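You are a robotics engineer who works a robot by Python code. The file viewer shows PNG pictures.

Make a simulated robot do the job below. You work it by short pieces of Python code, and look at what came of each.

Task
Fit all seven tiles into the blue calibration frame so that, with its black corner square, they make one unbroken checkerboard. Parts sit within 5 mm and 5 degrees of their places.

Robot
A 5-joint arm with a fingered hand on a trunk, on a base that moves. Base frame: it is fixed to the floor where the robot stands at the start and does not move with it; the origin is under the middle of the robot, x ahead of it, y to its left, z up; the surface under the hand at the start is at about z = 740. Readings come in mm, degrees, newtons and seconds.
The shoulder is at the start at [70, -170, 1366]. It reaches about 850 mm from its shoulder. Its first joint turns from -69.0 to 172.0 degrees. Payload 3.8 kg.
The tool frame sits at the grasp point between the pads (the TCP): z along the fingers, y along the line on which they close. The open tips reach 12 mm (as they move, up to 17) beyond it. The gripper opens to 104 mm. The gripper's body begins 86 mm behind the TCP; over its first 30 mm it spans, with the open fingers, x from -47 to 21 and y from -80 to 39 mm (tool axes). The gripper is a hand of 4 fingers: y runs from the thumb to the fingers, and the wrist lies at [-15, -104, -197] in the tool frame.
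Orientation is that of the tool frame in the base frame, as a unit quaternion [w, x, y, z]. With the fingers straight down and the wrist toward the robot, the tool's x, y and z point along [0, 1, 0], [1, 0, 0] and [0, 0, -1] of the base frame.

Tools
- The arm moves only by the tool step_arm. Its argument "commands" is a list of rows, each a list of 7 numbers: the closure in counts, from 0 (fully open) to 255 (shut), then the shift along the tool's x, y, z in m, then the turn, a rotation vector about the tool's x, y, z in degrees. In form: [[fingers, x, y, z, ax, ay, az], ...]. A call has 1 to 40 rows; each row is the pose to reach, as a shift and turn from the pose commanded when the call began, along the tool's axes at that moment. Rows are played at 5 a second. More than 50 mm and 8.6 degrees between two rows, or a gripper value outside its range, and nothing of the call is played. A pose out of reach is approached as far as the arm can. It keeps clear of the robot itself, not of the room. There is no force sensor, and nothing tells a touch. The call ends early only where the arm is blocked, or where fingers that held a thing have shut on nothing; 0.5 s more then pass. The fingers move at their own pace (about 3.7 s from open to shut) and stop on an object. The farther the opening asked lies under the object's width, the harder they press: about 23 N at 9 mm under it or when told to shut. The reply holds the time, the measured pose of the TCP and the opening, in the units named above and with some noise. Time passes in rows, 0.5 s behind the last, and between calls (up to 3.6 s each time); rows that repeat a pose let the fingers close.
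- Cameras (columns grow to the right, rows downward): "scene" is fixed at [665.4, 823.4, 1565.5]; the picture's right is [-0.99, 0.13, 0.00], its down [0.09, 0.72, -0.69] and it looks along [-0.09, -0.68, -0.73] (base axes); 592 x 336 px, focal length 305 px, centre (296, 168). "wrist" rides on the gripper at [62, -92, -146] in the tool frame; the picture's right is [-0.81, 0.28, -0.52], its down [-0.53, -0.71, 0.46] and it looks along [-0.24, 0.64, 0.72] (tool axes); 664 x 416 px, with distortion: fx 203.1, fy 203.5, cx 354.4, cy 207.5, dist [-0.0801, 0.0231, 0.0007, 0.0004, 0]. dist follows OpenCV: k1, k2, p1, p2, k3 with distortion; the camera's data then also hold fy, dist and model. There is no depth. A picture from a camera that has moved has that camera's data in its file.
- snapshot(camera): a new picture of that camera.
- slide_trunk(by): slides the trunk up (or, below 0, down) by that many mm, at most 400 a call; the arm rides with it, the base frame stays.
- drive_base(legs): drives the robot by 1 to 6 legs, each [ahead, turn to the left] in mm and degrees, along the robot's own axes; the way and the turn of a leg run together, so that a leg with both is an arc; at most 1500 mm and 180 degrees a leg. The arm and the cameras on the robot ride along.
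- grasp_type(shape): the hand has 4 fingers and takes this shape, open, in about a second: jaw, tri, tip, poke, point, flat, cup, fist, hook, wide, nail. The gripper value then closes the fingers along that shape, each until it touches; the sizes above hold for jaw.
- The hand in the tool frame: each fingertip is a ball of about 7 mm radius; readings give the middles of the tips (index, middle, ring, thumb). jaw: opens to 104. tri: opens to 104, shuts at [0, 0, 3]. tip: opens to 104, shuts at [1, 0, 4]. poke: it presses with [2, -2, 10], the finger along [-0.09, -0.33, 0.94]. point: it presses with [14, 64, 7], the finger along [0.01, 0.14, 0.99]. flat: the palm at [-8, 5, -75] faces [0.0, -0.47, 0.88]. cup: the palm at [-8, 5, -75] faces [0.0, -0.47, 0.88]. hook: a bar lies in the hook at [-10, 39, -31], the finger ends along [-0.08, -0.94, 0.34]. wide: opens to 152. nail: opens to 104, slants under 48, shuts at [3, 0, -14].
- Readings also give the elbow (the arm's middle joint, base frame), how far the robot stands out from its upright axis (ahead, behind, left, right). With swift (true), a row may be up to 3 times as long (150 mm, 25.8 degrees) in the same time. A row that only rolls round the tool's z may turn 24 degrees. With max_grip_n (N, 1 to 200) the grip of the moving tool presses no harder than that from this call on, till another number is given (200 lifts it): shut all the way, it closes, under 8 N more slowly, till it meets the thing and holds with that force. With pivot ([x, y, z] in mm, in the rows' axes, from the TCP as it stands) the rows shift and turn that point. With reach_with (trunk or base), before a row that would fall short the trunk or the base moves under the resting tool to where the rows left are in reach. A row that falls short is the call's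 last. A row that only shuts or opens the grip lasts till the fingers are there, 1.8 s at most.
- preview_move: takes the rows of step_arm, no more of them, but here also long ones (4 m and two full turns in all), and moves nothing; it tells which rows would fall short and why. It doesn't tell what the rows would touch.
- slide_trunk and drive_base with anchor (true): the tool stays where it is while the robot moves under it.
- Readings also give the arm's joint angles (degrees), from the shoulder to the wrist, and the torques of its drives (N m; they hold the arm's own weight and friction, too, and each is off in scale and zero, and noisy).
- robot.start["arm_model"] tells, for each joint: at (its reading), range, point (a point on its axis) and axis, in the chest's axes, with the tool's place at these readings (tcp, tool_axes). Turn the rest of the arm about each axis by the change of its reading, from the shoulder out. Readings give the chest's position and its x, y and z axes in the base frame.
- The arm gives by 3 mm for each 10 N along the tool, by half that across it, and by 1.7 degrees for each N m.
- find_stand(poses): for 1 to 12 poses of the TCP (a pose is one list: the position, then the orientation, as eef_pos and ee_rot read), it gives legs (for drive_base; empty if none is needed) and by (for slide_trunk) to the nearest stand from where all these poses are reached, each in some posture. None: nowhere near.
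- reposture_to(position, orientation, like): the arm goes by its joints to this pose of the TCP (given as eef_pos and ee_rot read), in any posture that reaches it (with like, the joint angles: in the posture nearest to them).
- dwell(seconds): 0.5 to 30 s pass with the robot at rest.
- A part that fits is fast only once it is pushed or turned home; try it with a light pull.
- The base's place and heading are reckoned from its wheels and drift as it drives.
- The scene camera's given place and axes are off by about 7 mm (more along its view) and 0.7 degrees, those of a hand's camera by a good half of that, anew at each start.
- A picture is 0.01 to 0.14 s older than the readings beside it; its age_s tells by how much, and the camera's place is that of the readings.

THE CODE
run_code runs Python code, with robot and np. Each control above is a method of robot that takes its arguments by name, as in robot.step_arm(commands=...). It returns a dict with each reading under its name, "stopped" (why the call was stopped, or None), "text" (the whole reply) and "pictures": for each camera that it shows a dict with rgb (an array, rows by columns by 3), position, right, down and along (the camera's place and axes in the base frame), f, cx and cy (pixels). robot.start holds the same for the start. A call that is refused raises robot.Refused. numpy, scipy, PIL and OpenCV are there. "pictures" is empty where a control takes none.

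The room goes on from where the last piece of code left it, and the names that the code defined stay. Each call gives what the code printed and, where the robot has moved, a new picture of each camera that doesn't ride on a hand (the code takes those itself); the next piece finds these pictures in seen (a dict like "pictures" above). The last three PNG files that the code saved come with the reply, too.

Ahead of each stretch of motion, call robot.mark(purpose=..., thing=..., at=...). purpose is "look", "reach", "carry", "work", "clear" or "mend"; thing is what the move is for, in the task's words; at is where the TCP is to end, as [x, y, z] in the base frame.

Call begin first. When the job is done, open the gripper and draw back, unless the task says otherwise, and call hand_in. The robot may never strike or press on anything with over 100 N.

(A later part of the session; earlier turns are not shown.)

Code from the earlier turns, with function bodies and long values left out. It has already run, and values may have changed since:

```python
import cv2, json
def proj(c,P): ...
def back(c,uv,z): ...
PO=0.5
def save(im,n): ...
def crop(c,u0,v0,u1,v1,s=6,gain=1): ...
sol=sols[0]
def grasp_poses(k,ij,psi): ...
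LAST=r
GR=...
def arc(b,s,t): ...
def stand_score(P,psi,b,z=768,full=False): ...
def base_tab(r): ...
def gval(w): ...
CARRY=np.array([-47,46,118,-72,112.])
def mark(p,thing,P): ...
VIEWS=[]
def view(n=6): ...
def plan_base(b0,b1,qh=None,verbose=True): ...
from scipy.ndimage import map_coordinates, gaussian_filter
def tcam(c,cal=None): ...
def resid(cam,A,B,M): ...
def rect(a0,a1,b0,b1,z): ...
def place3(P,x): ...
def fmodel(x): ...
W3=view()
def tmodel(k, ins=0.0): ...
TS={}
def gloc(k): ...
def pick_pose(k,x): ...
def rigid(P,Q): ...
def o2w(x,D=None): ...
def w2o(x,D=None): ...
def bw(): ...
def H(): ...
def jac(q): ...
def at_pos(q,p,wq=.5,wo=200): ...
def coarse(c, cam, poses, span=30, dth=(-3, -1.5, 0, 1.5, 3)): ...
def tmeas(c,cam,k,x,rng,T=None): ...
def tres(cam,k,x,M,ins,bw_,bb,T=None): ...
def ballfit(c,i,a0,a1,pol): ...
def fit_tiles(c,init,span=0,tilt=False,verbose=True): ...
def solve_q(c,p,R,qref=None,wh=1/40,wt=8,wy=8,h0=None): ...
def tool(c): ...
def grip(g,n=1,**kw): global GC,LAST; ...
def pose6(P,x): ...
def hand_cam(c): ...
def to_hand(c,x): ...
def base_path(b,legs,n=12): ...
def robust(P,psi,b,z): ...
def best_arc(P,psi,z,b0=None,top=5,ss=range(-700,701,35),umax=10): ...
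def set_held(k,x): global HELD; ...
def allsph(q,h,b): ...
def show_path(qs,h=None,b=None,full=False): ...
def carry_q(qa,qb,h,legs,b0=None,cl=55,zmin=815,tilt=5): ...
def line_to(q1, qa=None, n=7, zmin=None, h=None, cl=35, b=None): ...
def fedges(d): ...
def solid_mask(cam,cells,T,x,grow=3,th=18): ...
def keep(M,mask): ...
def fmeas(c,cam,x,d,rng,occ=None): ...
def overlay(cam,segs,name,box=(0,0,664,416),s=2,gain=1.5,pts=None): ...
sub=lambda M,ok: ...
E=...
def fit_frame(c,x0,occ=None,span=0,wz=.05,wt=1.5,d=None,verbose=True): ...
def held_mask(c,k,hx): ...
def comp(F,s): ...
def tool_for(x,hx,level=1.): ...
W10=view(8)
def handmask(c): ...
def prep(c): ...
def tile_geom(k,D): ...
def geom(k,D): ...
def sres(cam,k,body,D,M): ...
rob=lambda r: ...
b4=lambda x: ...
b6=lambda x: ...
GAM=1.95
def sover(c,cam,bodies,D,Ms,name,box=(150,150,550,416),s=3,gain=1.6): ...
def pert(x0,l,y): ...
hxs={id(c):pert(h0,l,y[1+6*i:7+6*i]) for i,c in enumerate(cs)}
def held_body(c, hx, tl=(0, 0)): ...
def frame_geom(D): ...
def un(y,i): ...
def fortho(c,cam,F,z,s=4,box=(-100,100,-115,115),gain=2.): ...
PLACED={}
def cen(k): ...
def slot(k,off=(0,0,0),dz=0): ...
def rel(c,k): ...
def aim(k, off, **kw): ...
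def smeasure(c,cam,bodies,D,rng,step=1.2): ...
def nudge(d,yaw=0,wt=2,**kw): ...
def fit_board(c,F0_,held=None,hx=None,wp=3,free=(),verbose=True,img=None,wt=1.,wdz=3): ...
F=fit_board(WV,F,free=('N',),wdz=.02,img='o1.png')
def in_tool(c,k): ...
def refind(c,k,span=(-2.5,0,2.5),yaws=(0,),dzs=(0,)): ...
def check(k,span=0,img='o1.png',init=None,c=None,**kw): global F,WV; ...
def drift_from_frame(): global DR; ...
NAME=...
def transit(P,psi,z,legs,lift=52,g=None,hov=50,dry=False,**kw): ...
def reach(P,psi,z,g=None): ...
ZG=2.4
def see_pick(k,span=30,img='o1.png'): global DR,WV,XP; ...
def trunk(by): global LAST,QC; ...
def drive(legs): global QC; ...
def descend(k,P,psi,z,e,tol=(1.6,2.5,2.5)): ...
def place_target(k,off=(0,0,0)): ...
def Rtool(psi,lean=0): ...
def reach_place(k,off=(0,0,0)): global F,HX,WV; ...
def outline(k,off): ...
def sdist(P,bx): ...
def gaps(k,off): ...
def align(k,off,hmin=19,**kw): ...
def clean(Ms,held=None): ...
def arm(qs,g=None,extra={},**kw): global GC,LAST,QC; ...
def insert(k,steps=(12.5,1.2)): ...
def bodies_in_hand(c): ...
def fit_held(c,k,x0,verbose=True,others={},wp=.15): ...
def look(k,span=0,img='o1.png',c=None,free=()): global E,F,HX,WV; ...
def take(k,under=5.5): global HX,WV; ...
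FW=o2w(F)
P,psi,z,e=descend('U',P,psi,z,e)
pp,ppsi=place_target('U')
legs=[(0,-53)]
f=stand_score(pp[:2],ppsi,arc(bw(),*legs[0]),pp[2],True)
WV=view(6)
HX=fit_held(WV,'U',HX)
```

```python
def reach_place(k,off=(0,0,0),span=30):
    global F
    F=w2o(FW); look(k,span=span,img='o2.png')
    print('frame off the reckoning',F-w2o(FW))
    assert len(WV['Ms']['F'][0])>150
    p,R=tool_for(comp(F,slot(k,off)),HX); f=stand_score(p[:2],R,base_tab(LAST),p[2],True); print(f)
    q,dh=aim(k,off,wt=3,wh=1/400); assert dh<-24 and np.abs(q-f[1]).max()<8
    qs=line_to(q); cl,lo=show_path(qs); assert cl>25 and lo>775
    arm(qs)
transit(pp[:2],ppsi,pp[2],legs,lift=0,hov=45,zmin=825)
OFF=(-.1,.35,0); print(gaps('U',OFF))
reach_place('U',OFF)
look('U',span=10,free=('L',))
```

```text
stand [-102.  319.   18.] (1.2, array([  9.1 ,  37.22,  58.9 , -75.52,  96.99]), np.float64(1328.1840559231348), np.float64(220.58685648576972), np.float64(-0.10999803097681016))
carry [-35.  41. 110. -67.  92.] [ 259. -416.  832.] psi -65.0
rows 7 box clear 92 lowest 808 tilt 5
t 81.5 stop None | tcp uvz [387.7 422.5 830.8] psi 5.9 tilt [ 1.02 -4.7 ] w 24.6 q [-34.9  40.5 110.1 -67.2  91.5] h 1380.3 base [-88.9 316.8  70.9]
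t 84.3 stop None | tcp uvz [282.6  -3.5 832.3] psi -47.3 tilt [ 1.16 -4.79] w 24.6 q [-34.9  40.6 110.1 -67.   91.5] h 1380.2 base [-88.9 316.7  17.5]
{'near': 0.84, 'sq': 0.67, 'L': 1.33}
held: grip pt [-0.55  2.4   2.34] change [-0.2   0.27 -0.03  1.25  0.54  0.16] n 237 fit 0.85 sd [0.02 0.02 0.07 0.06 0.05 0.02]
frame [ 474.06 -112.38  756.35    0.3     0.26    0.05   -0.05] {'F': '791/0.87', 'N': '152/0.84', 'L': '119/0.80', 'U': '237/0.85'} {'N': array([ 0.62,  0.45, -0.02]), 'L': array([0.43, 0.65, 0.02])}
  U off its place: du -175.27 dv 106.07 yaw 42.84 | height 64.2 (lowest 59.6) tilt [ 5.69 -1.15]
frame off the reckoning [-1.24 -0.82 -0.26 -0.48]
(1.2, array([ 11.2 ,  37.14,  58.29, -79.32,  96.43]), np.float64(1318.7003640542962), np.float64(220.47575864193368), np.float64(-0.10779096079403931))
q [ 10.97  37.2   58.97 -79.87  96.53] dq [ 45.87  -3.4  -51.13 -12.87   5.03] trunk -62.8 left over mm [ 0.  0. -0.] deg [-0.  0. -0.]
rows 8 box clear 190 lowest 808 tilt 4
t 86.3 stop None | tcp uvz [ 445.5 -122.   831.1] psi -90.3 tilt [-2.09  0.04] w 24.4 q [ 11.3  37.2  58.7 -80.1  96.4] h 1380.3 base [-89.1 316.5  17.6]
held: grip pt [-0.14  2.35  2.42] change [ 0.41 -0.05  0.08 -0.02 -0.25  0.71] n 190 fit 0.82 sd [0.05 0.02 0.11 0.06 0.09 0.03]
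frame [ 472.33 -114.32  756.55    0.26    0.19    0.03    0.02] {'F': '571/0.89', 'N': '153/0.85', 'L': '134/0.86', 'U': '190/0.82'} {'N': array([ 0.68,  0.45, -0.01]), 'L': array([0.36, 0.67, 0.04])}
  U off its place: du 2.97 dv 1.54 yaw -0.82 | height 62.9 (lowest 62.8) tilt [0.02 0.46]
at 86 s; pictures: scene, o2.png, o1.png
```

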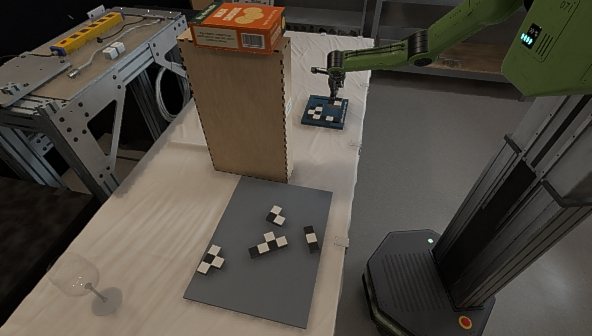

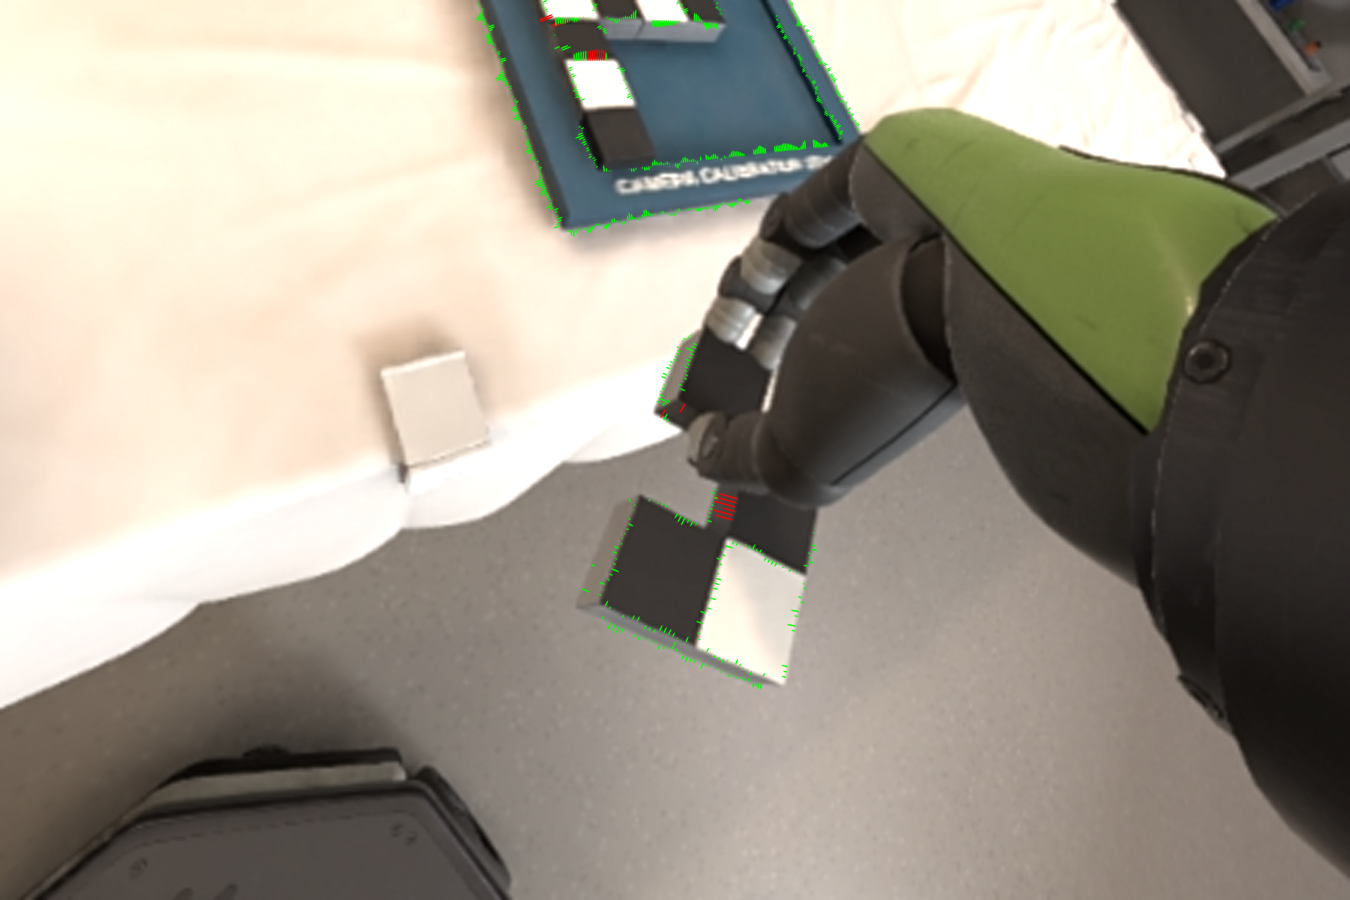

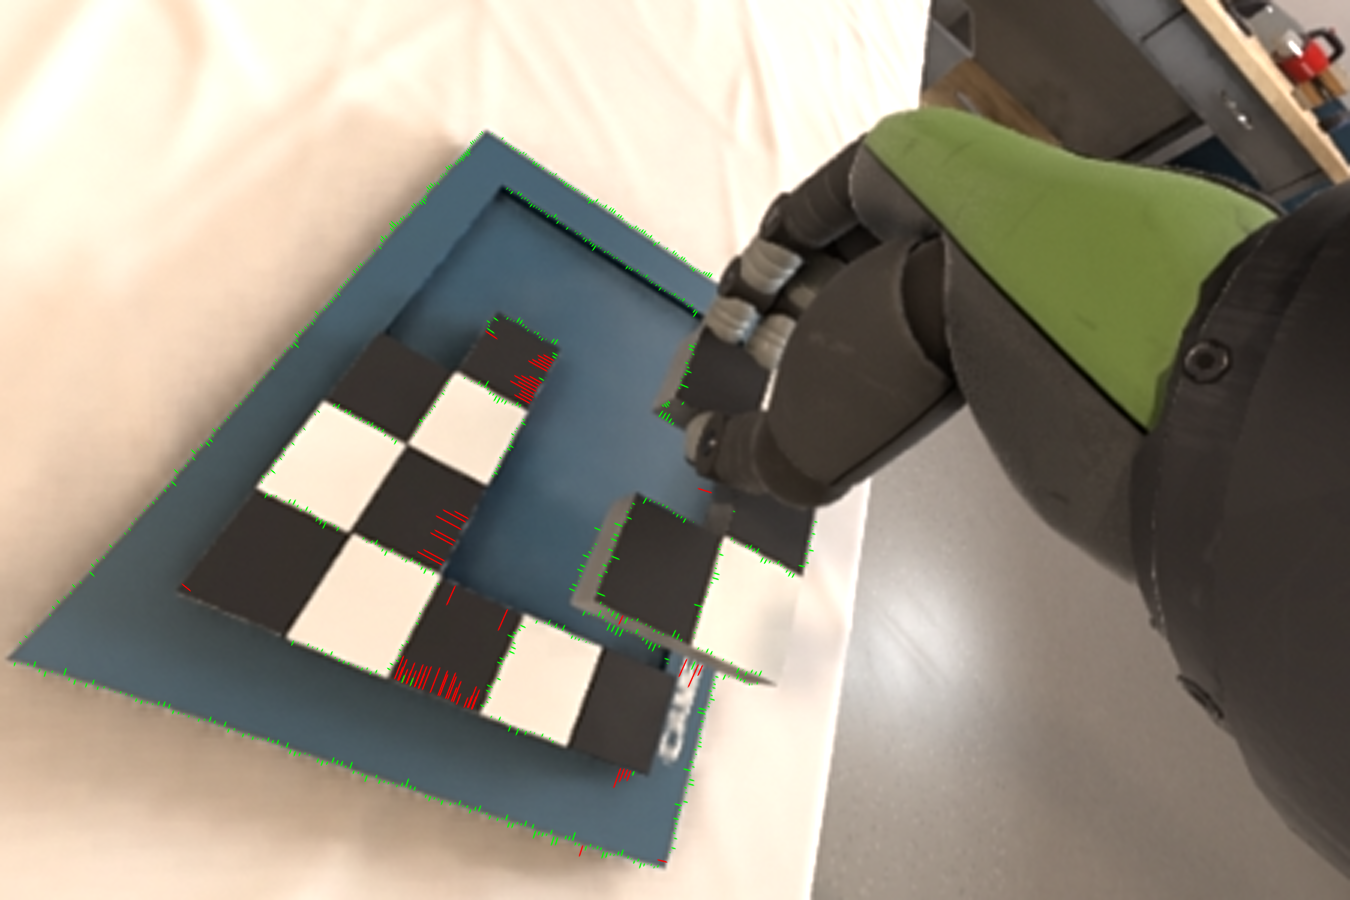

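```python
PLACED['L']=WV['P']['L']
def prof(c,ax,rg,span,z=10):
    s_=np.arange(*span,.1); t=np.linspace(*rg,30); P=np.full((len(s_),30,3),float(z)); P[...,ax]=s_[:,None]; P[...,1-ax]=t
    p=proj(c['Fcam'],place3(P,c['F']))-PO; pr=map_coordinates((c['rgb'][...,2]/255)**GAM,[p[...,1],p[...,0]],order=3).mean(1); g=np.abs(np.gradient(pr)); return s_[g.argmax()]
print('square right edge',prof(WV,1,(-62,-48),(52,60)))
def settle(k,off,hov=21,tol=(.55,.55,.45),n=3):
    q,dh=aim(k,off,wt=3); rise=-dh-E[3]
    trunk(max(hov,hov-rise)-E[3]); look(k,span=4,img=None)
    for i in range(n):
        if (np.abs(E[:3]-off)<tol).all(): break
        q,dh=aim(k,off,wt=2,h0=-hov,wh=.05)
        if -dh<hov-1.5: q,dh=aim(k,off,wt=1,h0=-hov+1,wh=1)
        arm([q],nmin=2,vmax=12); look(k,span=2)
    print(gaps(k,E[:3]))
settle('U',OFF)
```

```text
square right edge 55.60000000000005
q [  9.95  37.14  59.1  -78.35  96.76] dq [-1.02 -0.07  0.13  1.53  0.23] trunk -57.2 left over mm [ 0.  0. -0.] deg [-0.  0. -0.]
t 87.4 stop None | tcp uvz [ 443.5 -124.2  796.5] psi -90.2 tilt [-2.09  0.04] w 24.4 q [ 10.9  37.3  59.2 -80.2  96.6] h 1342.8 base [-90.7 316.5  17.6]
held: grip pt [-0.15  2.34  2.41] change [-0.01 -0.01 -0.01 -0.04  0.07 -0.04] n 176 fit 0.81 sd [0.05 0.03 0.13 0.08 0.1  0.04]
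frame [ 470.91 -114.28  755.16    0.31    0.13   -0.04    0.01] {'F': '531/0.89', 'N': '184/0.86', 'L': '134/0.86', 'U': '176/0.81'} {'N': array([ 0.68,  0.45, -0.01]), 'L': array([0.37, 0.67, 0.03])}
  U off its place: du 1.94 dv 1.18 yaw -0.69 | height 27.7 (lowest 27.5) tilt [-0.16  0.36]
q [ 10.34  37.11  58.64 -78.48  96.65] dq [-0.56 -0.19 -0.56  1.72  0.05] trunk -21.2 left over mm [-0. -0.  0.] deg [ 0. -0.  0.]
t 88.2 stop None | tcp uvz [ 442.7 -124.1  789. ] psi -89.7 tilt [-1.43 -0.21] w 24.4 q [ 10.5  37.   58.3 -78.3  96.7] h 1342.8 base [-90.5 316.2  17.6]
held: grip pt [-0.18  2.37  2.54] change [-0.03  0.02  0.13  0.1  -0.07  0.01] n 151 fit 0.82 sd [0.06 0.03 0.15 0.08 0.12 0.04]
frame [ 471.03 -113.28  755.25    0.3     0.15   -0.01    0.  ] {'F': '511/0.90', 'N': '166/0.86', 'L': '129/0.87', 'U': '151/0.82'} {'N': array([ 0.68,  0.44, -0.02]), 'L': array([0.36, 0.66, 0.02])}
  U off its place: du 0.10 dv 0.24 yaw -0.21 | height 20.1 (lowest 20.1) tilt [0.2  0.02]
{'near': 0.88, 'sq': 0.69, 'L': 1.44}
at 88 s; pictures: scene, o1.png
```

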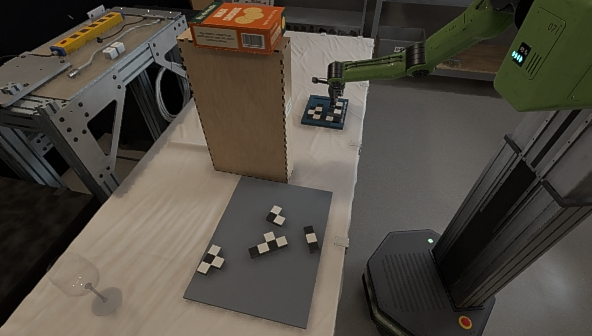

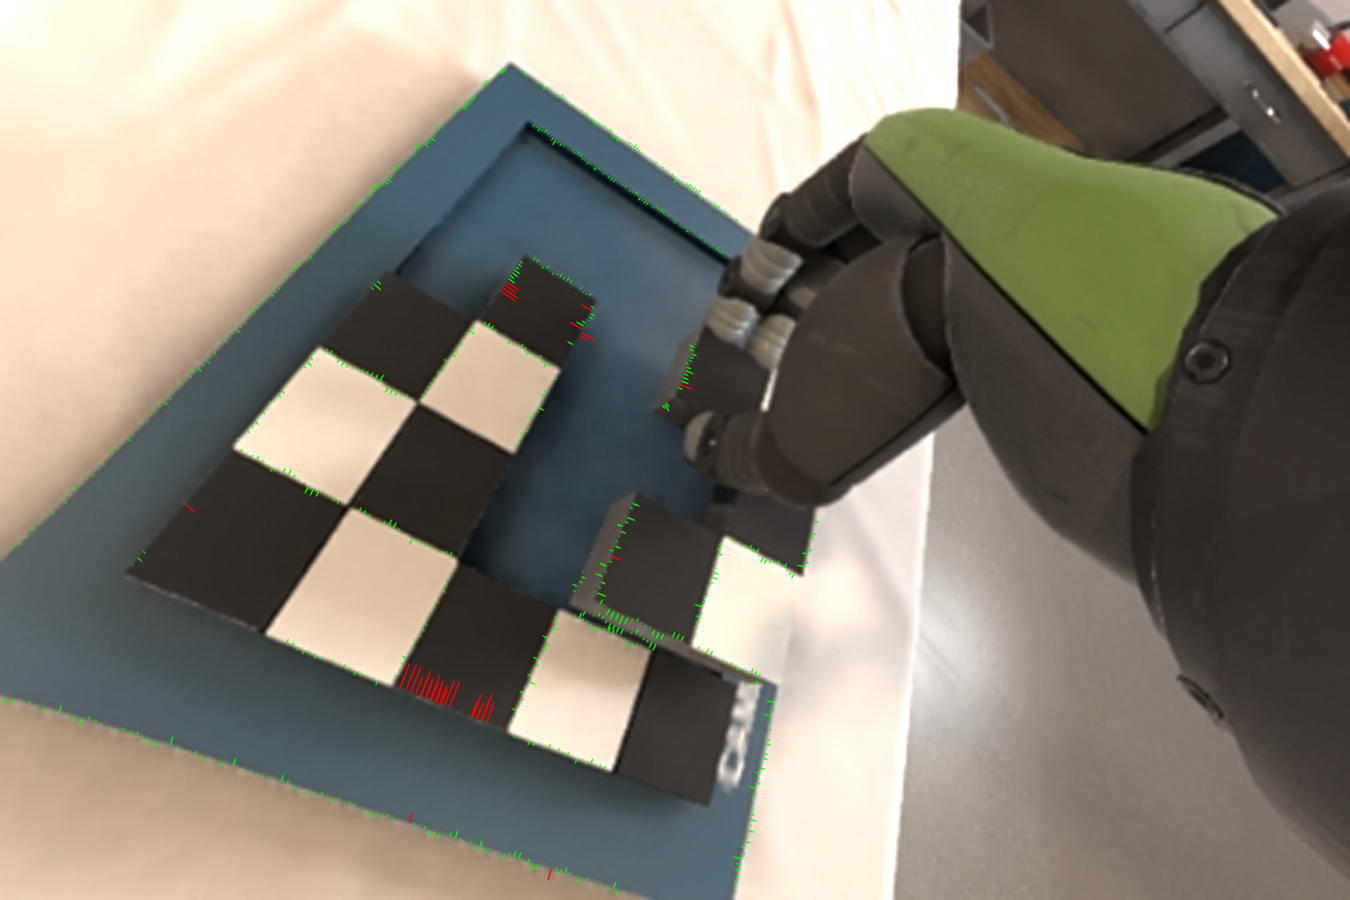

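```python
vs=[v for v in VIEWS if 'bs' in v]
ims=[]
for c in(vs[-3],vs[-4],W10):
    if c is W10:
        sv_=dict(PLACED); PLACED.clear(); fit_board(c,c['F'],'N',hxs[id(c)],verbose=False); PLACED.update(sv_)
    im=fortho(c,c['Fcam'],c['F'],10,10,(-78,-10,45,92),3).copy()
    for v in(56.5,84.4): cv2.line(im,(int((92-v)*10),0),(int((92-v)*10),700),(255,255,0),1)
    for u in(-42.5,-70.4): cv2.line(im,(0,int((-10-u)*10)),(500,int((-10-u)*10)),(255,255,0),1)
    ims.append(im)
save(np.hstack(ims),'o2.png')
```

```text
at 88 s; pictures: o2.png
```

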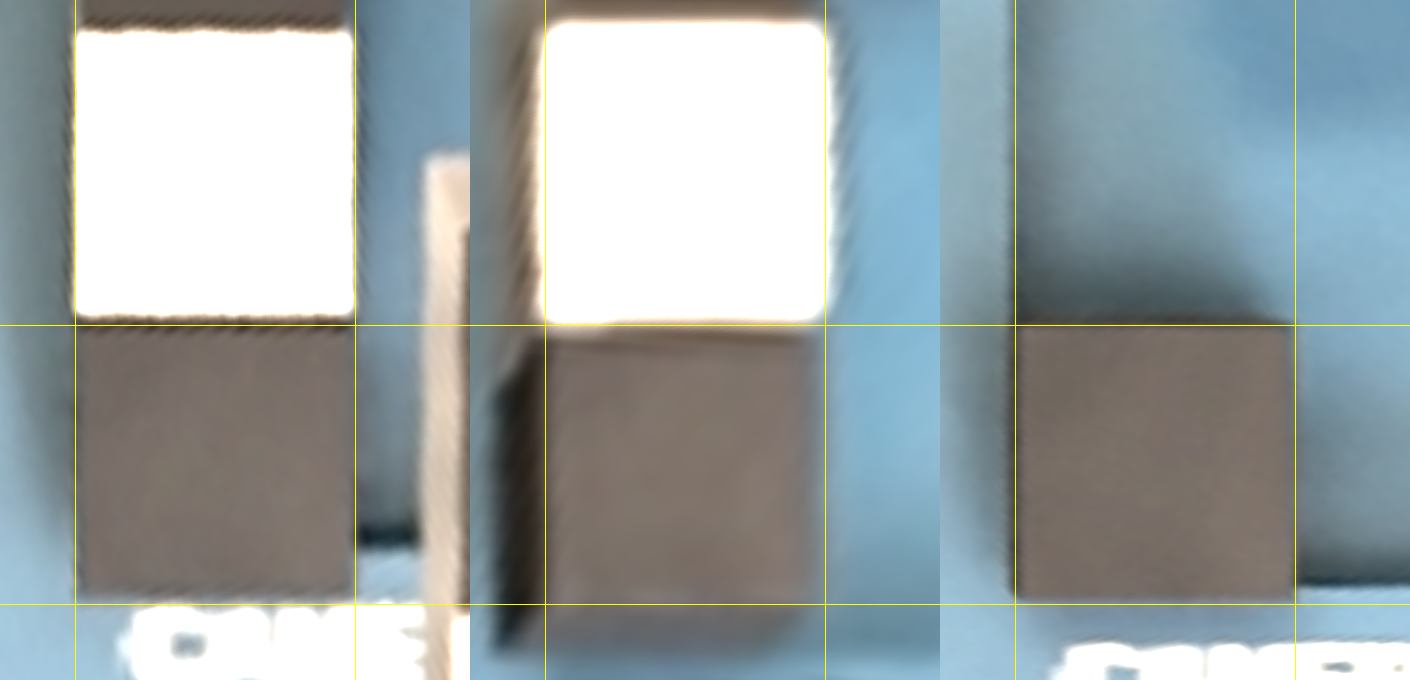

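```python
def release(k,w=None):
    mark('clear',NAME[k],tool(WV)[:3]+[0,0,52])
    grip(gval(w or GR[k][2]*28+10)); set_held(None,None); check(k,init=np.array(OFF,float)); print(gaps(k,PLACED[k]))
if insert('U',steps=(1.0,)): release('U')
```

```text
t 89.1 stop None | tcp uvz [ 444.1 -124.   770.4] psi -89.7 tilt [-1.43 -0.21] w 24.4 q [ 10.7  37.   58.2 -78.3  96.7] h 1324.5 base [-89.1 316.1  17.6]
held: grip pt [-0.7   2.66  2.48] change [-0.52  0.3  -0.06 -0.85  0.24  0.12] n 72 fit 0.77 sd [0.14 0.08 0.21 0.26 0.14 0.13]
frame [ 470.48 -114.22  755.87    0.28    0.08    0.01    0.  ] {'F': '530/0.89', 'N': '157/0.87', 'L': '136/0.85', 'U': '72/0.77'} {'N': array([ 0.68,  0.44, -0.  ]), 'L': array([0.37, 0.66, 0.04])}
  U off its place: du 0.85 dv 0.09 yaw -0.30 | height 1.3 (lowest 0.9) tilt [-0.62 -0.27]
{'near': 1.58, 'sq': 0.81, 'L': 1.6} [6.43, 10.87, -0.2, 2.04, -0.05, 0.15, 0.2]
t 90.4 stop None | tcp uvz [ 444.1 -123.9  770. ] psi -89.7 tilt [-1.45 -0.32] w 38.6 q [ 10.7  37.   58.2 -78.3  96.7] h 1324.5 base [-88.9 316.   17.6]
[[9.5, 25.5, 3.6], [-9.7, 26.2, 3.5], [-24.4, -6.8, -57.2], [-0.2, -25.5, 3.0]]
frame [ 470.65 -114.36  755.73    0.28    0.08    0.01   -0.01] {'F': '534/0.89', 'N': '159/0.85', 'L': '132/0.83', 'U': '75/0.71'} {'N': array([0.68, 0.45, 0.  ]), 'L': array([0.37, 0.67, 0.03]), 'U': array([ 0.92,  0.39, -0.61])}
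{'near': 1.42, 'sq': 0.36, 'L': 1.3}
at 90 s; pictures: scene, o1.png
```

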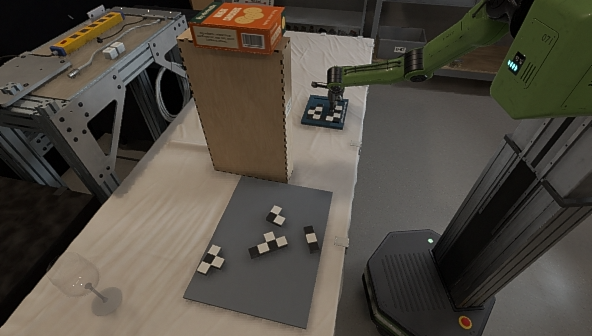

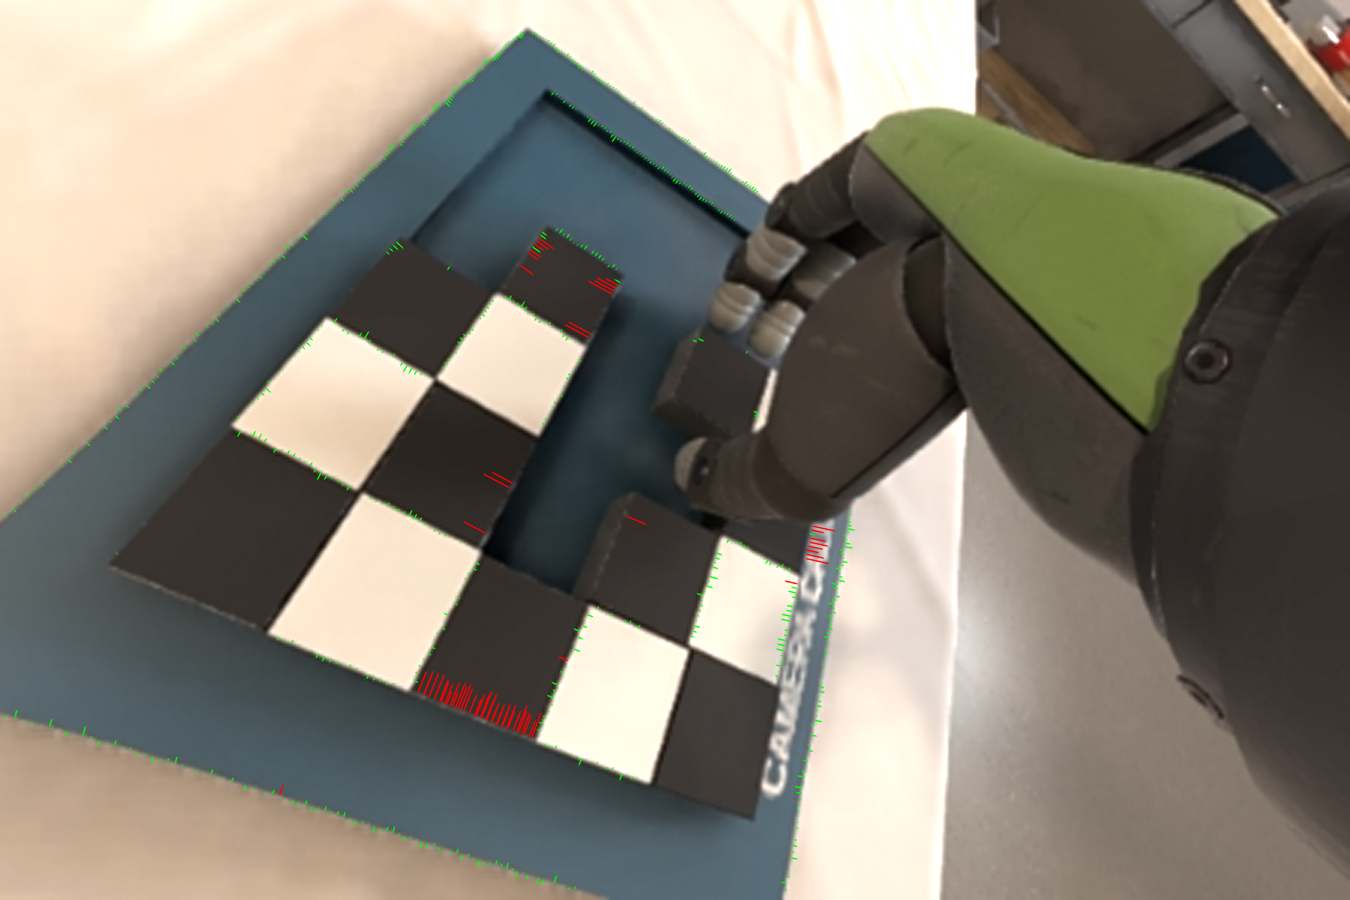

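```python
print(in_tool(WV,'U'))
mark('work',NAME['U'],tool(WV)[:3]+[-8,0,0])
nudge([-8.3,0,0],nmin=3); check('U',span=10); print(in_tool(WV,'U'),gaps('U',PLACED['U']))
```

```text
[-0.51  2.89  3.87]
q [  8.67  37.22  60.7  -79.36  97.73] dq [-2.03  0.22  2.5  -1.06  1.03] trunk 0.0 left over mm [ 0.  0. -0.] deg [-0.57  0.3  -0.  ]
t 91.3 stop None | tcp uvz [ 435.2 -122.8  769.2] psi -89.8 tilt [-1.45  0.38] w 39.1 q [  8.5  37.2  60.9 -79.2  98. ] h 1324.5 base [-88.8 315.9  17.6]
frame [ 471.49 -114.8   755.49    0.19    0.19   -0.02    0.03] {'F': '535/0.90', 'N': '165/0.86', 'L': '137/0.82', 'U': '81/0.75'} {'N': array([0.67, 0.46, 0.01]), 'L': array([0.37, 0.66, 0.04]), 'U': array([-0.62,  0.56, -0.01])}
[6.35 2.37 3.42] {'near': 0.31, 'sq': 0.46, 'L': 1.12}
at 91 s; pictures: scene, o1.png
```

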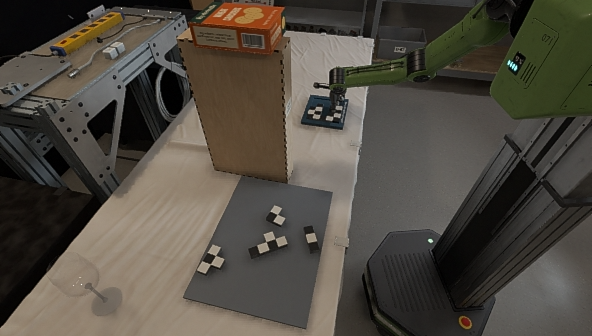

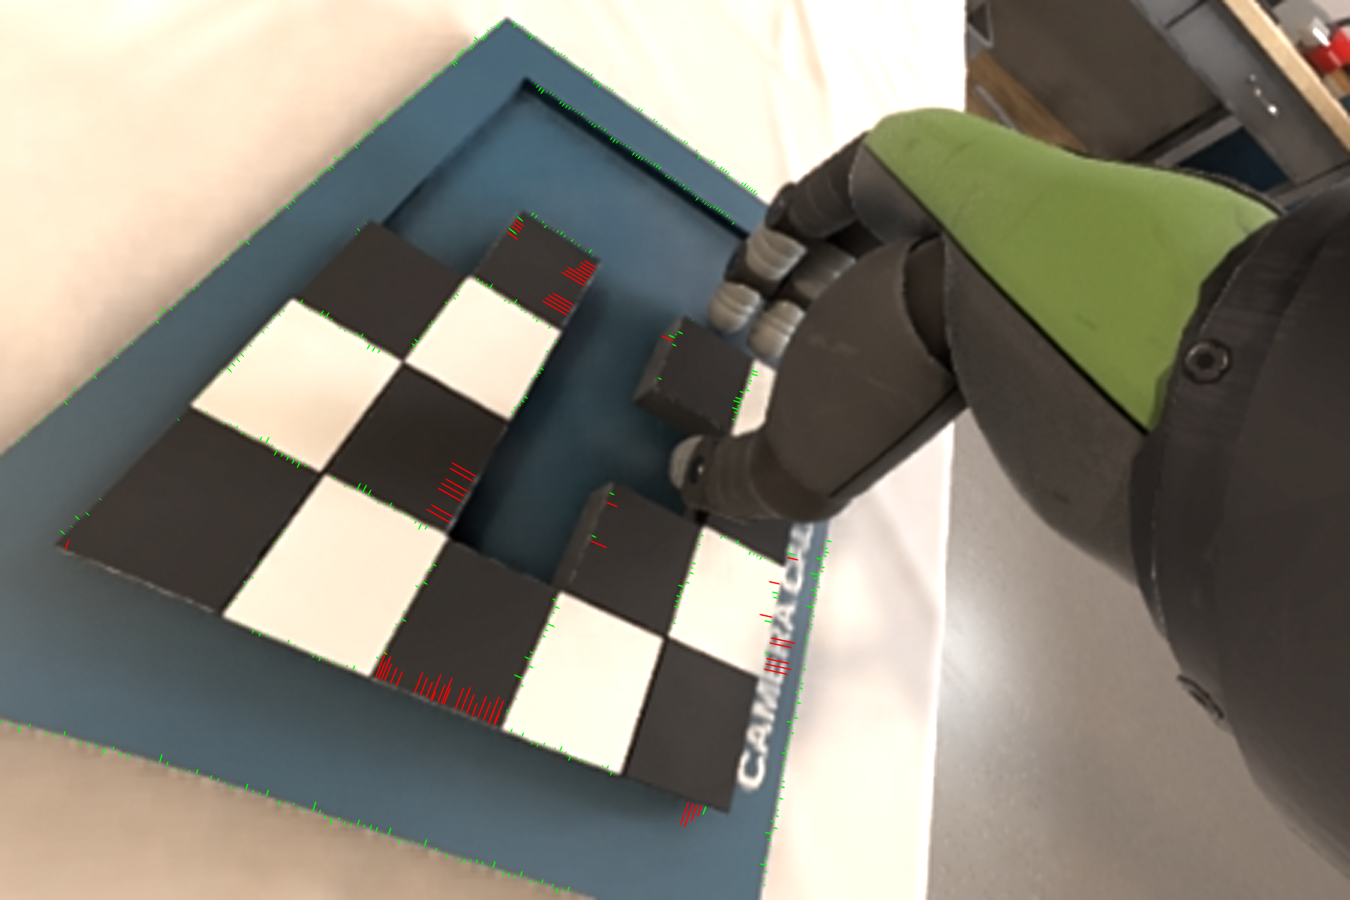

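```python
_gaps=gaps
def gaps(k,off): return {n:round(v-(.25 if n in('near','far','left','right') else 0),2) for n,v in _gaps(k,off).items()}
FW=o2w(F); print(FW,bw())
P,psi=pick_pose('V',TS['V']); print(P,psi); o=best_arc(P,psi,767,ss=range(0,400,20),umax=15)
pp,ppsi=grasp_poses('V',*GR['V'][:2])[1]; o2=best_arc(pp,ppsi,769,b0=o[0][3],top=3)
o3=best_arc(*pick_pose('I',TS['I']),767,b0=o2[0][3],top=3)
o4=best_arc(*grasp_poses('I',*GR['I'][:2])[1],769,b0=o3[0][3],top=3)
res=[(robust(P,psi,[u,v,h],767),u,v,h) for u in(10,-20,-50,-80) for v in range(360,560,30) for h in range(36,68,4)]
print(sorted(res)[::-1][:12])
```

```text
[ 461.69 -108.14  755.49    0.67] [-102.2   317.83   18.05]
[527.96 476.91] -104.62554753907219
leg 20 42.9 -> [-87. 330.  61.] robust -1.00 score 0.52 [  36.   26.   38. -109.  143.] 1277 box 79 slope -0.068
leg 40 42.9 -> [-72. 343.  61.] robust -1.00 score 0.68 [  35.   25.   32. -101.  145.] 1320 box 78 slope -0.103
leg 80 39.9 -> [-40. 366.  58.] robust -1.00 score 0.79 [  27.   22.   44. -105.  147.] 1339 box 78 slope -0.063
leg 60 42.9 -> [-57. 355.  61.] robust -1.00 score 0.48 [ 34.  24.  27. -95. 146.] 1352 box 78 slope -0.177
leg 0 45.9 -> [-102.  318.   64.] robust -1.00 score 0.50 [  41.   29.   28. -103.  143.] 1276 box 78 slope -0.142
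leg -35 -24.0 -> [-110.  304.   37.] robust 1.20 score 1.20 [-47.  62.  55.  11.  91.] 1311 box 347 slope 0.224
leg 0 -27.0 -> [-87. 330.  34.] robust 1.20 score 1.20 [-48.  63.  54.  14.  90.] 1307 box 347 slope 0.249
leg -70 -21.0 -> [-131.  277.   40.] robust 1.20 score 1.20 [-47.  62.  56.   8.  93.] 1316 box 347 slope 0.214
leg 70 30.0 -> [-67. 359.  67.] robust 1.05 score 1.14 [-26.  37. 120. -71.  65.] 1251 box 167 slope -0.091
leg 70 33.0 -> [-69. 360.  70.] robust 1.05 score 1.15 [-30.  41. 119. -69.  72.] 1257 box 157 slope -0.092
leg 70 36.0 -> [-70. 360.  73.] robust 1.03 score 1.14 [-35.  46. 120. -67.  80.] 1258 box 135 slope -0.091
leg -700 24.0 -> [-200. -324.   91.] robust 1.04 score 1.11 [-53.  67.  45.  44.  68.] 1265 box 355 slope 0.483
leg -700 21.0 -> [-218. -321.   88.] robust 1.02 score 1.05 [-53.  72.  46.  46.  71.] 1238 box 355 slope 0.636
leg -700 18.0 -> [-236. -318.   85.] robust 1.01 score 1.02 [-54.  77.  45.  48.  73.] 1209 box 355 slope 0.779
[(np.float64(0.5755555724284528), -20, 540, 48), (np.float64(0.5619452179636586), -50, 540, 48), (np.float64(0.5253680199262344), -20, 480, 52), (np.float64(0.5239810198430251), -80, 540, 48), (np.float64(0.43499974945350206), 10, 480, 52), (np.float64(0.43027124288810287), -50, 480, 52), (np.float64(0.4126683114161092), -80, 480, 52), (np.float64(0.3945976986781691), 10, 540, 48), (np.float64(0.33646187453547993), -20, 420, 56), (np.float64(0.2570905430925947), 10, 420, 56), (np.float64(0.24099570000040296), -80, 420, 56), (-1, 10, 540, 64)]
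at 91 s; pictures: none, as the robot has not moved
```

```python
res=[]
for u in(0,-25,-50,-75,-100):
    for v in range(400,700,25):
        r_=max((robust(P,psi,[u,v,h],767),h) for h in range(34,60,1)); res.append((v,u,round(float(r_[0]),2),r_[1]))
for v in range(400,700,25): print(v,[r_[1:] for r_ in res if r_[0]==v])
sol['I']=(2,3,0,sol['I'][3]); GR['I']=((2.0,0),-90,1)
print(pick_pose('I',TS['I']),grasp_poses('I',*GR['I'][:2])[1])
o4=best_arc(*grasp_poses('I',*GR['I'][:2])[1],769,b0=np.array([-80,330,72.]),top=3)
```

```text
400 [(0, 0.12, 57), (-25, 0.24, 57), (-50, 0.22, 57), (-75, 0.03, 57), (-100, -1.0, 59)]
425 [(0, 0.35, 56), (-25, 0.11, 55), (-50, 0.25, 56), (-75, -1.0, 59), (-100, 0.16, 56)]
450 [(0, 0.41, 54), (-25, 0.41, 54), (-50, 0.36, 54), (-75, 0.35, 54), (-100, 0.1, 54)]
475 [(0, 0.43, 53), (-25, 0.45, 52), (-50, 0.45, 52), (-75, 0.32, 52), (-100, 0.29, 53)]
500 [(0, 0.44, 51), (-25, 0.48, 51), (-50, 0.4, 51), (-75, 0.37, 51), (-100, 0.41, 51)]
525 [(0, 0.46, 49), (-25, 0.62, 49), (-50, 0.53, 49), (-75, 0.49, 49), (-100, 0.43, 49)]
550 [(0, 0.48, 47), (-25, 0.64, 47), (-50, 0.66, 47), (-75, 0.61, 47), (-100, 0.42, 48)]
575 [(0, 0.52, 45), (-25, 0.67, 45), (-50, 0.76, 45), (-75, 0.62, 45), (-100, 0.52, 46)]
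600 [(0, 0.55, 43), (-25, 0.71, 43), (-50, 0.77, 43), (-75, 0.6, 43), (-100, 0.61, 44)]
625 [(0, 0.59, 41), (-25, 0.75, 41), (-50, 0.79, 41), (-75, 0.69, 42), (-100, 0.69, 42)]
650 [(0, 0.64, 39), (-25, 0.8, 39), (-50, 0.81, 39), (-75, 0.77, 40), (-100, 0.68, 40)]
675 [(0, 0.73, 36), (-25, 0.86, 37), (-50, 0.87, 38), (-75, 0.84, 38), (-100, 0.66, 39)]
(array([396.47, 537.01]), np.float64(25.92883302179098)) (array([ 464.6, -183. ]), -90)
leg 35 -62.0 -> [-55. 352.  10.] robust 1.11 score 1.20 [ 18.  39.  51. -72.  86.] 1290 box 273 slope -0.107
leg 0 -59.0 -> [-80. 330.  13.] robust 1.05 score 1.20 [ 20.  40.  50. -73.  88.] 1286 box 274 slope -0.110
leg -35 -56.0 -> [-104.  307.   16.] robust 0.98 score 1.20 [ 21.  40.  48. -74.  90.] 1282 box 274 slope -0.111
at 91 s; pictures: none, as the robot has not moved
```

```python
print('legs of the table',[o2w([*back(tcam(W3),np.array(p)/2,0),0]).round() for p in((668,690),(470,290))])
legs=plan_base(bw(),[-38,555,46.5],(CARRY,1380)); print(base_path(bw(),legs,5).round())
transit(P,psi-.7,767,legs,dry=True)
```

```text
legs of the table [array([372., 293.,   0.,   0.]), array([ 380., 1405.,    0.,    0.])]
legs [[-11.0, 84.0], [265.8, -55.6]] clear 69
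[[-102.  318.   18.]
 [-105.  317.   39.]
 [-106.  314.   60.]
 [-107.  312.   81.]
 [-107.  309.  102.]
 [-107.  309.  102.]
 [-113.  375.   88.]
 [-103.  441.   74.]
 [ -77.  502.   60.]
 [ -38.  555.   46.]]
stand [-38. 555.  46.] (np.float64(1.0881373380385917), array([ 16.29,  24.7 ,  46.47, -93.63, 138.19]), np.float64(1389.0676395765267), np.float64(78.75539032484954), np.float64(-0.09319484780685566))
carry [-13.  26.  83. -89. 127.] [ 254. -430.  815.] psi -125.0
rows 6 box clear 214 lowest 803 tilt 5
at 91 s; pictures: none, as the robot has not moved
```

```python
mark('clear',NAME['U'],tool(WV)[:3]+[2,0,110])
nudge([2.5,0,2]); trunk(112)
WV=view(6); F=fit_frame(WV,F,None,span=4,verbose=False,wz=.5); F=fit_board(WV,F,free=('U',),img='o2.png')
mark('reach',NAME['V'],[*w2o([*P,0])[:2],767])
transit(P,psi-.7,767,legs,lift=0,hov=45,g=gval(72))
print(stand_score(P,psi-.7,bw(),767,True))
P,psi,z,e=see_pick('V',span=44)
```

```text
q [  9.13  37.27  60.49 -79.5   97.45] dq [ 0.46  0.05 -0.21 -0.14 -0.28] trunk -0.0 left over mm [-0. -0.  0.] deg [ 0.04 -0.02  0.  ]
t 91.9 stop None | tcp uvz [ 436.8 -124.   772.3] psi -89.8 tilt [-1.35  0.24] w 39.5 q [  8.9  37.2  60.6 -79.4  97.7] h 1324.5 base [-88.8 316.   17.6]
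t 93.7 stop None | tcp uvz [ 438.  -124.7  883.2] psi -89.7 tilt [-1.47  0.26] w 39.6 q [  8.9  37.2  60.7 -79.3  97.7] h 1437.1 base [-91.  315.9  17.6]
frame [ 472.26 -114.56  756.25    0.22    0.11   -0.01    0.01] {'F': '596/0.89', 'N': '143/0.88', 'L': '106/0.85', 'U': '126/0.89'} {'N': array([0.66, 0.46, 0.01]), 'L': array([0.34, 0.65, 0.04]), 'U': array([-0.53,  0.5 , -0.01])}
stand [-40. 555.  46.] (np.float64(1.1068789309794511), array([ 16.61,  24.85,  46.27, -93.71, 137.99]), np.float64(1387.3808962118494), np.float64(78.75764718196024), np.float64(-0.09066775707605658))
carry [-12.  27.  83. -90. 126.] [ 257. -431.  815.] psi -125.0
rows 6 box clear 214 lowest 803 tilt 5
t 95.4 stop None | tcp uvz [282.  -19.2 815.7] psi -106.9 tilt [ 0.66 -4.46] w 69.0 q [-13.   26.8  84.1 -89.8 126.5] h 1437.1 base [-91.1 316.1  17.6]
t 101.9 stop None | tcp uvz [464.7 433.7 816.2] psi -78.3 tilt [ 0.55 -4.64] w 69.1 q [-12.8  26.7  83.9 -89.8 126.3] h 1437.0 base [-23.3 549.1  46. ]
(np.float64(1.109791984793707), array([ 16.27,  24.68,  47.51, -94.66, 138.24]), np.float64(1385.247879095406), np.float64(78.75392722265447), np.float64(-0.08878335878349657))
med res 0.065 tilt [ 0.01 -0.05] {'T': (array([682.08, 675.4 , 763.28, -97.75]), 0), 'Y': (array([ 563.48,  596.6 ,  763.28, -145.89]), 142), 'V': (array([518.57, 479.11, 763.28, -15.41]), 99), 'I': (array([399.7 , 545.65, 763.28, -64.93]), 70)}
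drift [-7.58 11.38  0.78] | tile off the hand x,y [ 80.21 -10.21] yaw -27.7 below 51.7 tilt [ 0.47 -4.57]
at 102 s; pictures: scene, o2.png, o1.png
```

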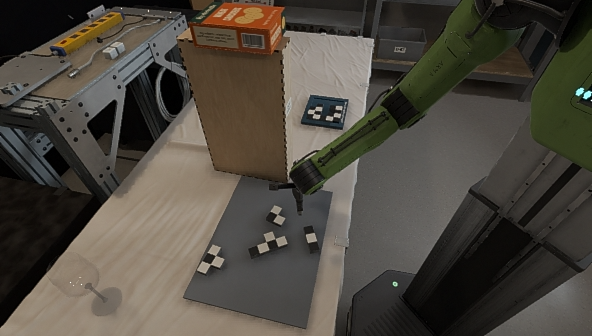

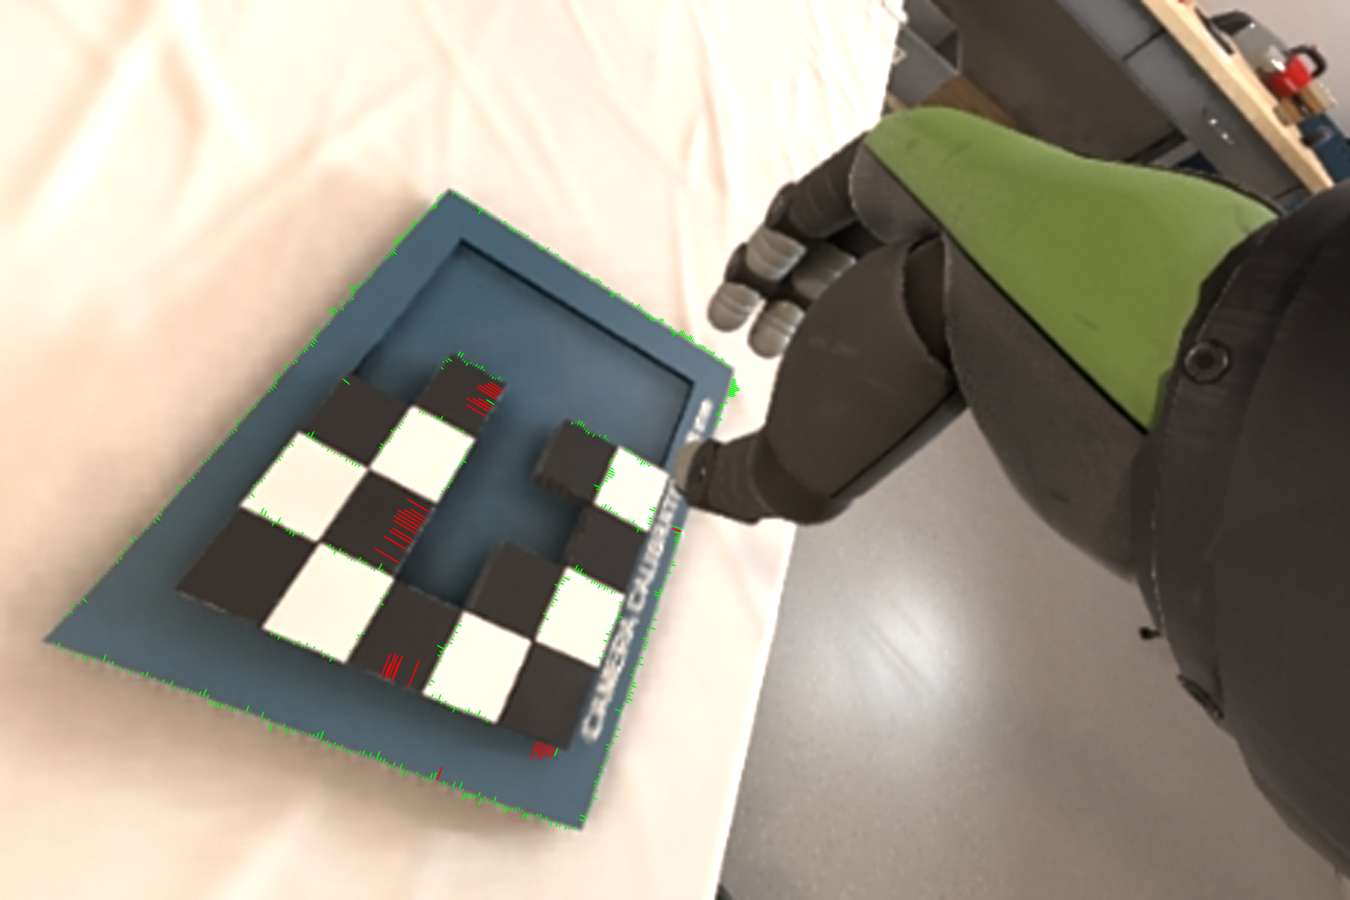

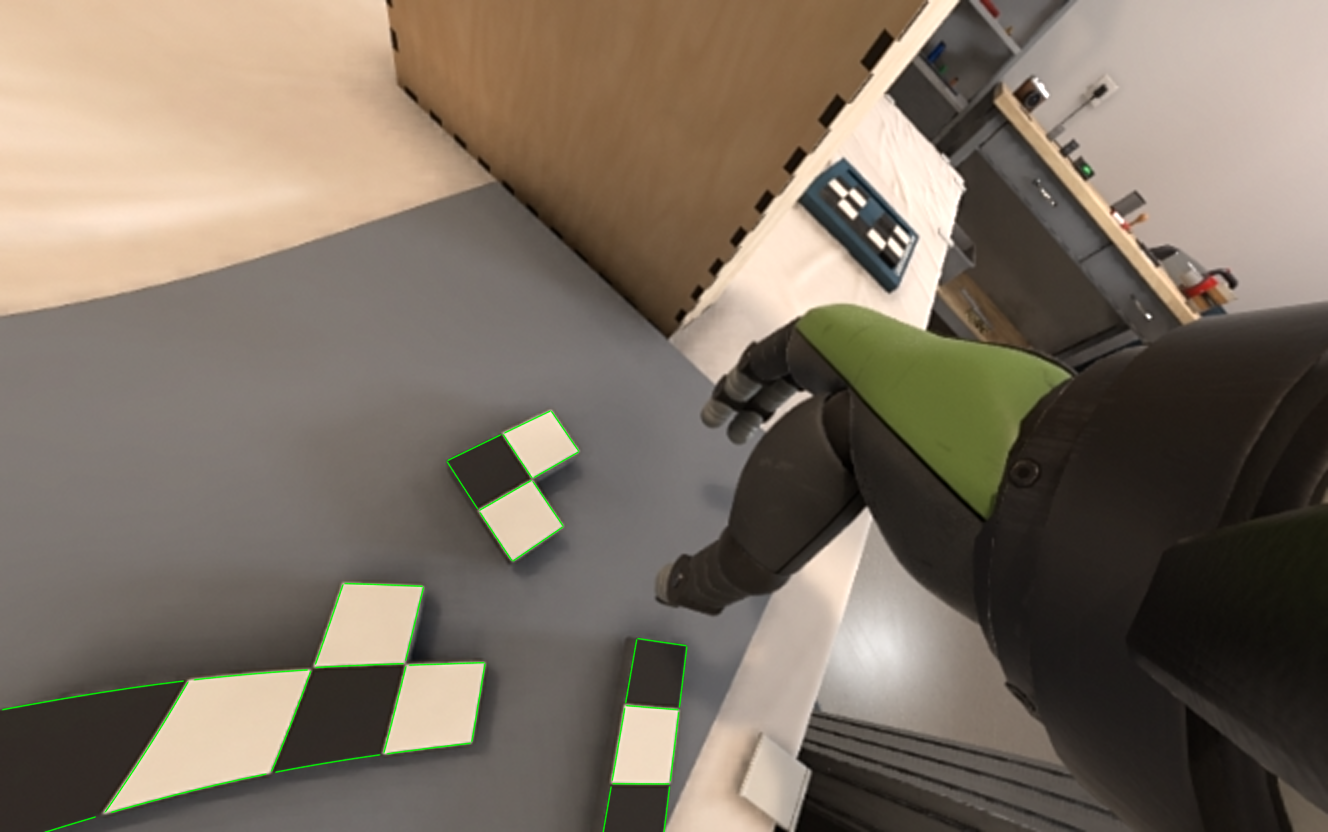

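```python
PLACED['U']=np.array([-.56,.52,0])
def go_over(k,P,psi,z):
    mark('reach',NAME[k],[*P,z+ZG])
    q,dh=solve_q(WV,[*P,z+ZG],Rtool(psi),wy=3,wh=1/300); assert dh<-25
    qs=line_to(q); cl,lo=show_path(qs); assert cl>25 and lo>778; arm(qs,vmax=35)
    return see_pick(k,span=6)
def take(k,under=9):
    global HX,WV
    x=XP[k]; h=to_hand(WV,x); l=np.r_[gloc(k)[0],0]; g=pose6(l,h)
    grip(gval(GR[k][2]*28-1-under))
    WV=view(6); HX=fit_held(WV,k,pert(h,l,np.r_[0,1.5-g[1],0,0,0,0])); set_held(k,HX); save(crop(WV,230,150,450,350,5,1.6),'o2.png')
ZG=2.0
P,psi,z,e=go_over('V',P,psi,z)
P,psi,z,e=descend('V',P,psi,z,e)
assert abs(e[0])<2.5
take('V')
```

```text
q [ 16.73  24.73  43.55 -91.2  138.39] dq [ 29.53  -1.97 -40.35  -1.4   12.09] trunk -39.9 left over mm [ 0.  0. -0.] deg [-0.  0.  0.]
rows 6 box clear 59 lowest 798 tilt 3
t 103.5 stop None | tcp uvz [540.1 461.5 807.2] psi -106.4 tilt [-0.18  0.18] w 69.1 q [ 16.8  24.6  43.6 -91.7 138.4] h 1436.9 base [-23.  550.1  46. ]
med res 0.041 tilt [ 0.   -0.03] {'T': (array([682.37, 673.16, 764.39, -98.05]), 0), 'Y': (array([ 562.45,  596.6 ,  764.39, -145.94]), 121), 'V': (array([517.4 , 478.96, 764.39, -15.41]), 51), 'I': (array([398.54, 545.73, 764.39, -65.19]), 73)}
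drift [-6.38 11.53  0.78] | tile off the hand x,y [0.81 0.65] yaw 0.2 below 42.4 tilt [-0.21  0.2 ]
t 104.6 stop None | tcp uvz [539.5 461.9 767.8] psi -106.3 tilt [-0.07  0.15] w 69.1 q [ 16.5  24.6  44.2 -91.8 138.4] h 1396.3 base [-21.7 549.4  46. ]
med res 0.042 tilt [ 0.06 -0.09] {'T': (array([681.2 , 673.  , 763.26, -98.06]), 0), 'Y': (array([ 561.02,  597.12,  763.26, -145.83]), 104), 'V': (array([516.28, 479.56, 763.26, -15.59]), 34), 'I': (array([397.06, 546.01, 763.26, -65.04]), 68)}
Traceback (most recent call last):
  File "code75", line 15, in <module>
    P,psi,z,e=descend('V',P,psi,z,e)
              ~~~~~~~^^^^^^^^^^^^^^^
  File "code53", line 18, in descend
    return see_pick(k,span=4)
  File "code52", line 20, in see_pick
    x=XP[k]; t=TS[k][3]-x[3]; DR=np.r_[TS[k][:2]-R2(t)@x[:2],t]
      ~~^^^
KeyError: 'V'
at 105 s; pictures: scene, o1.png
```

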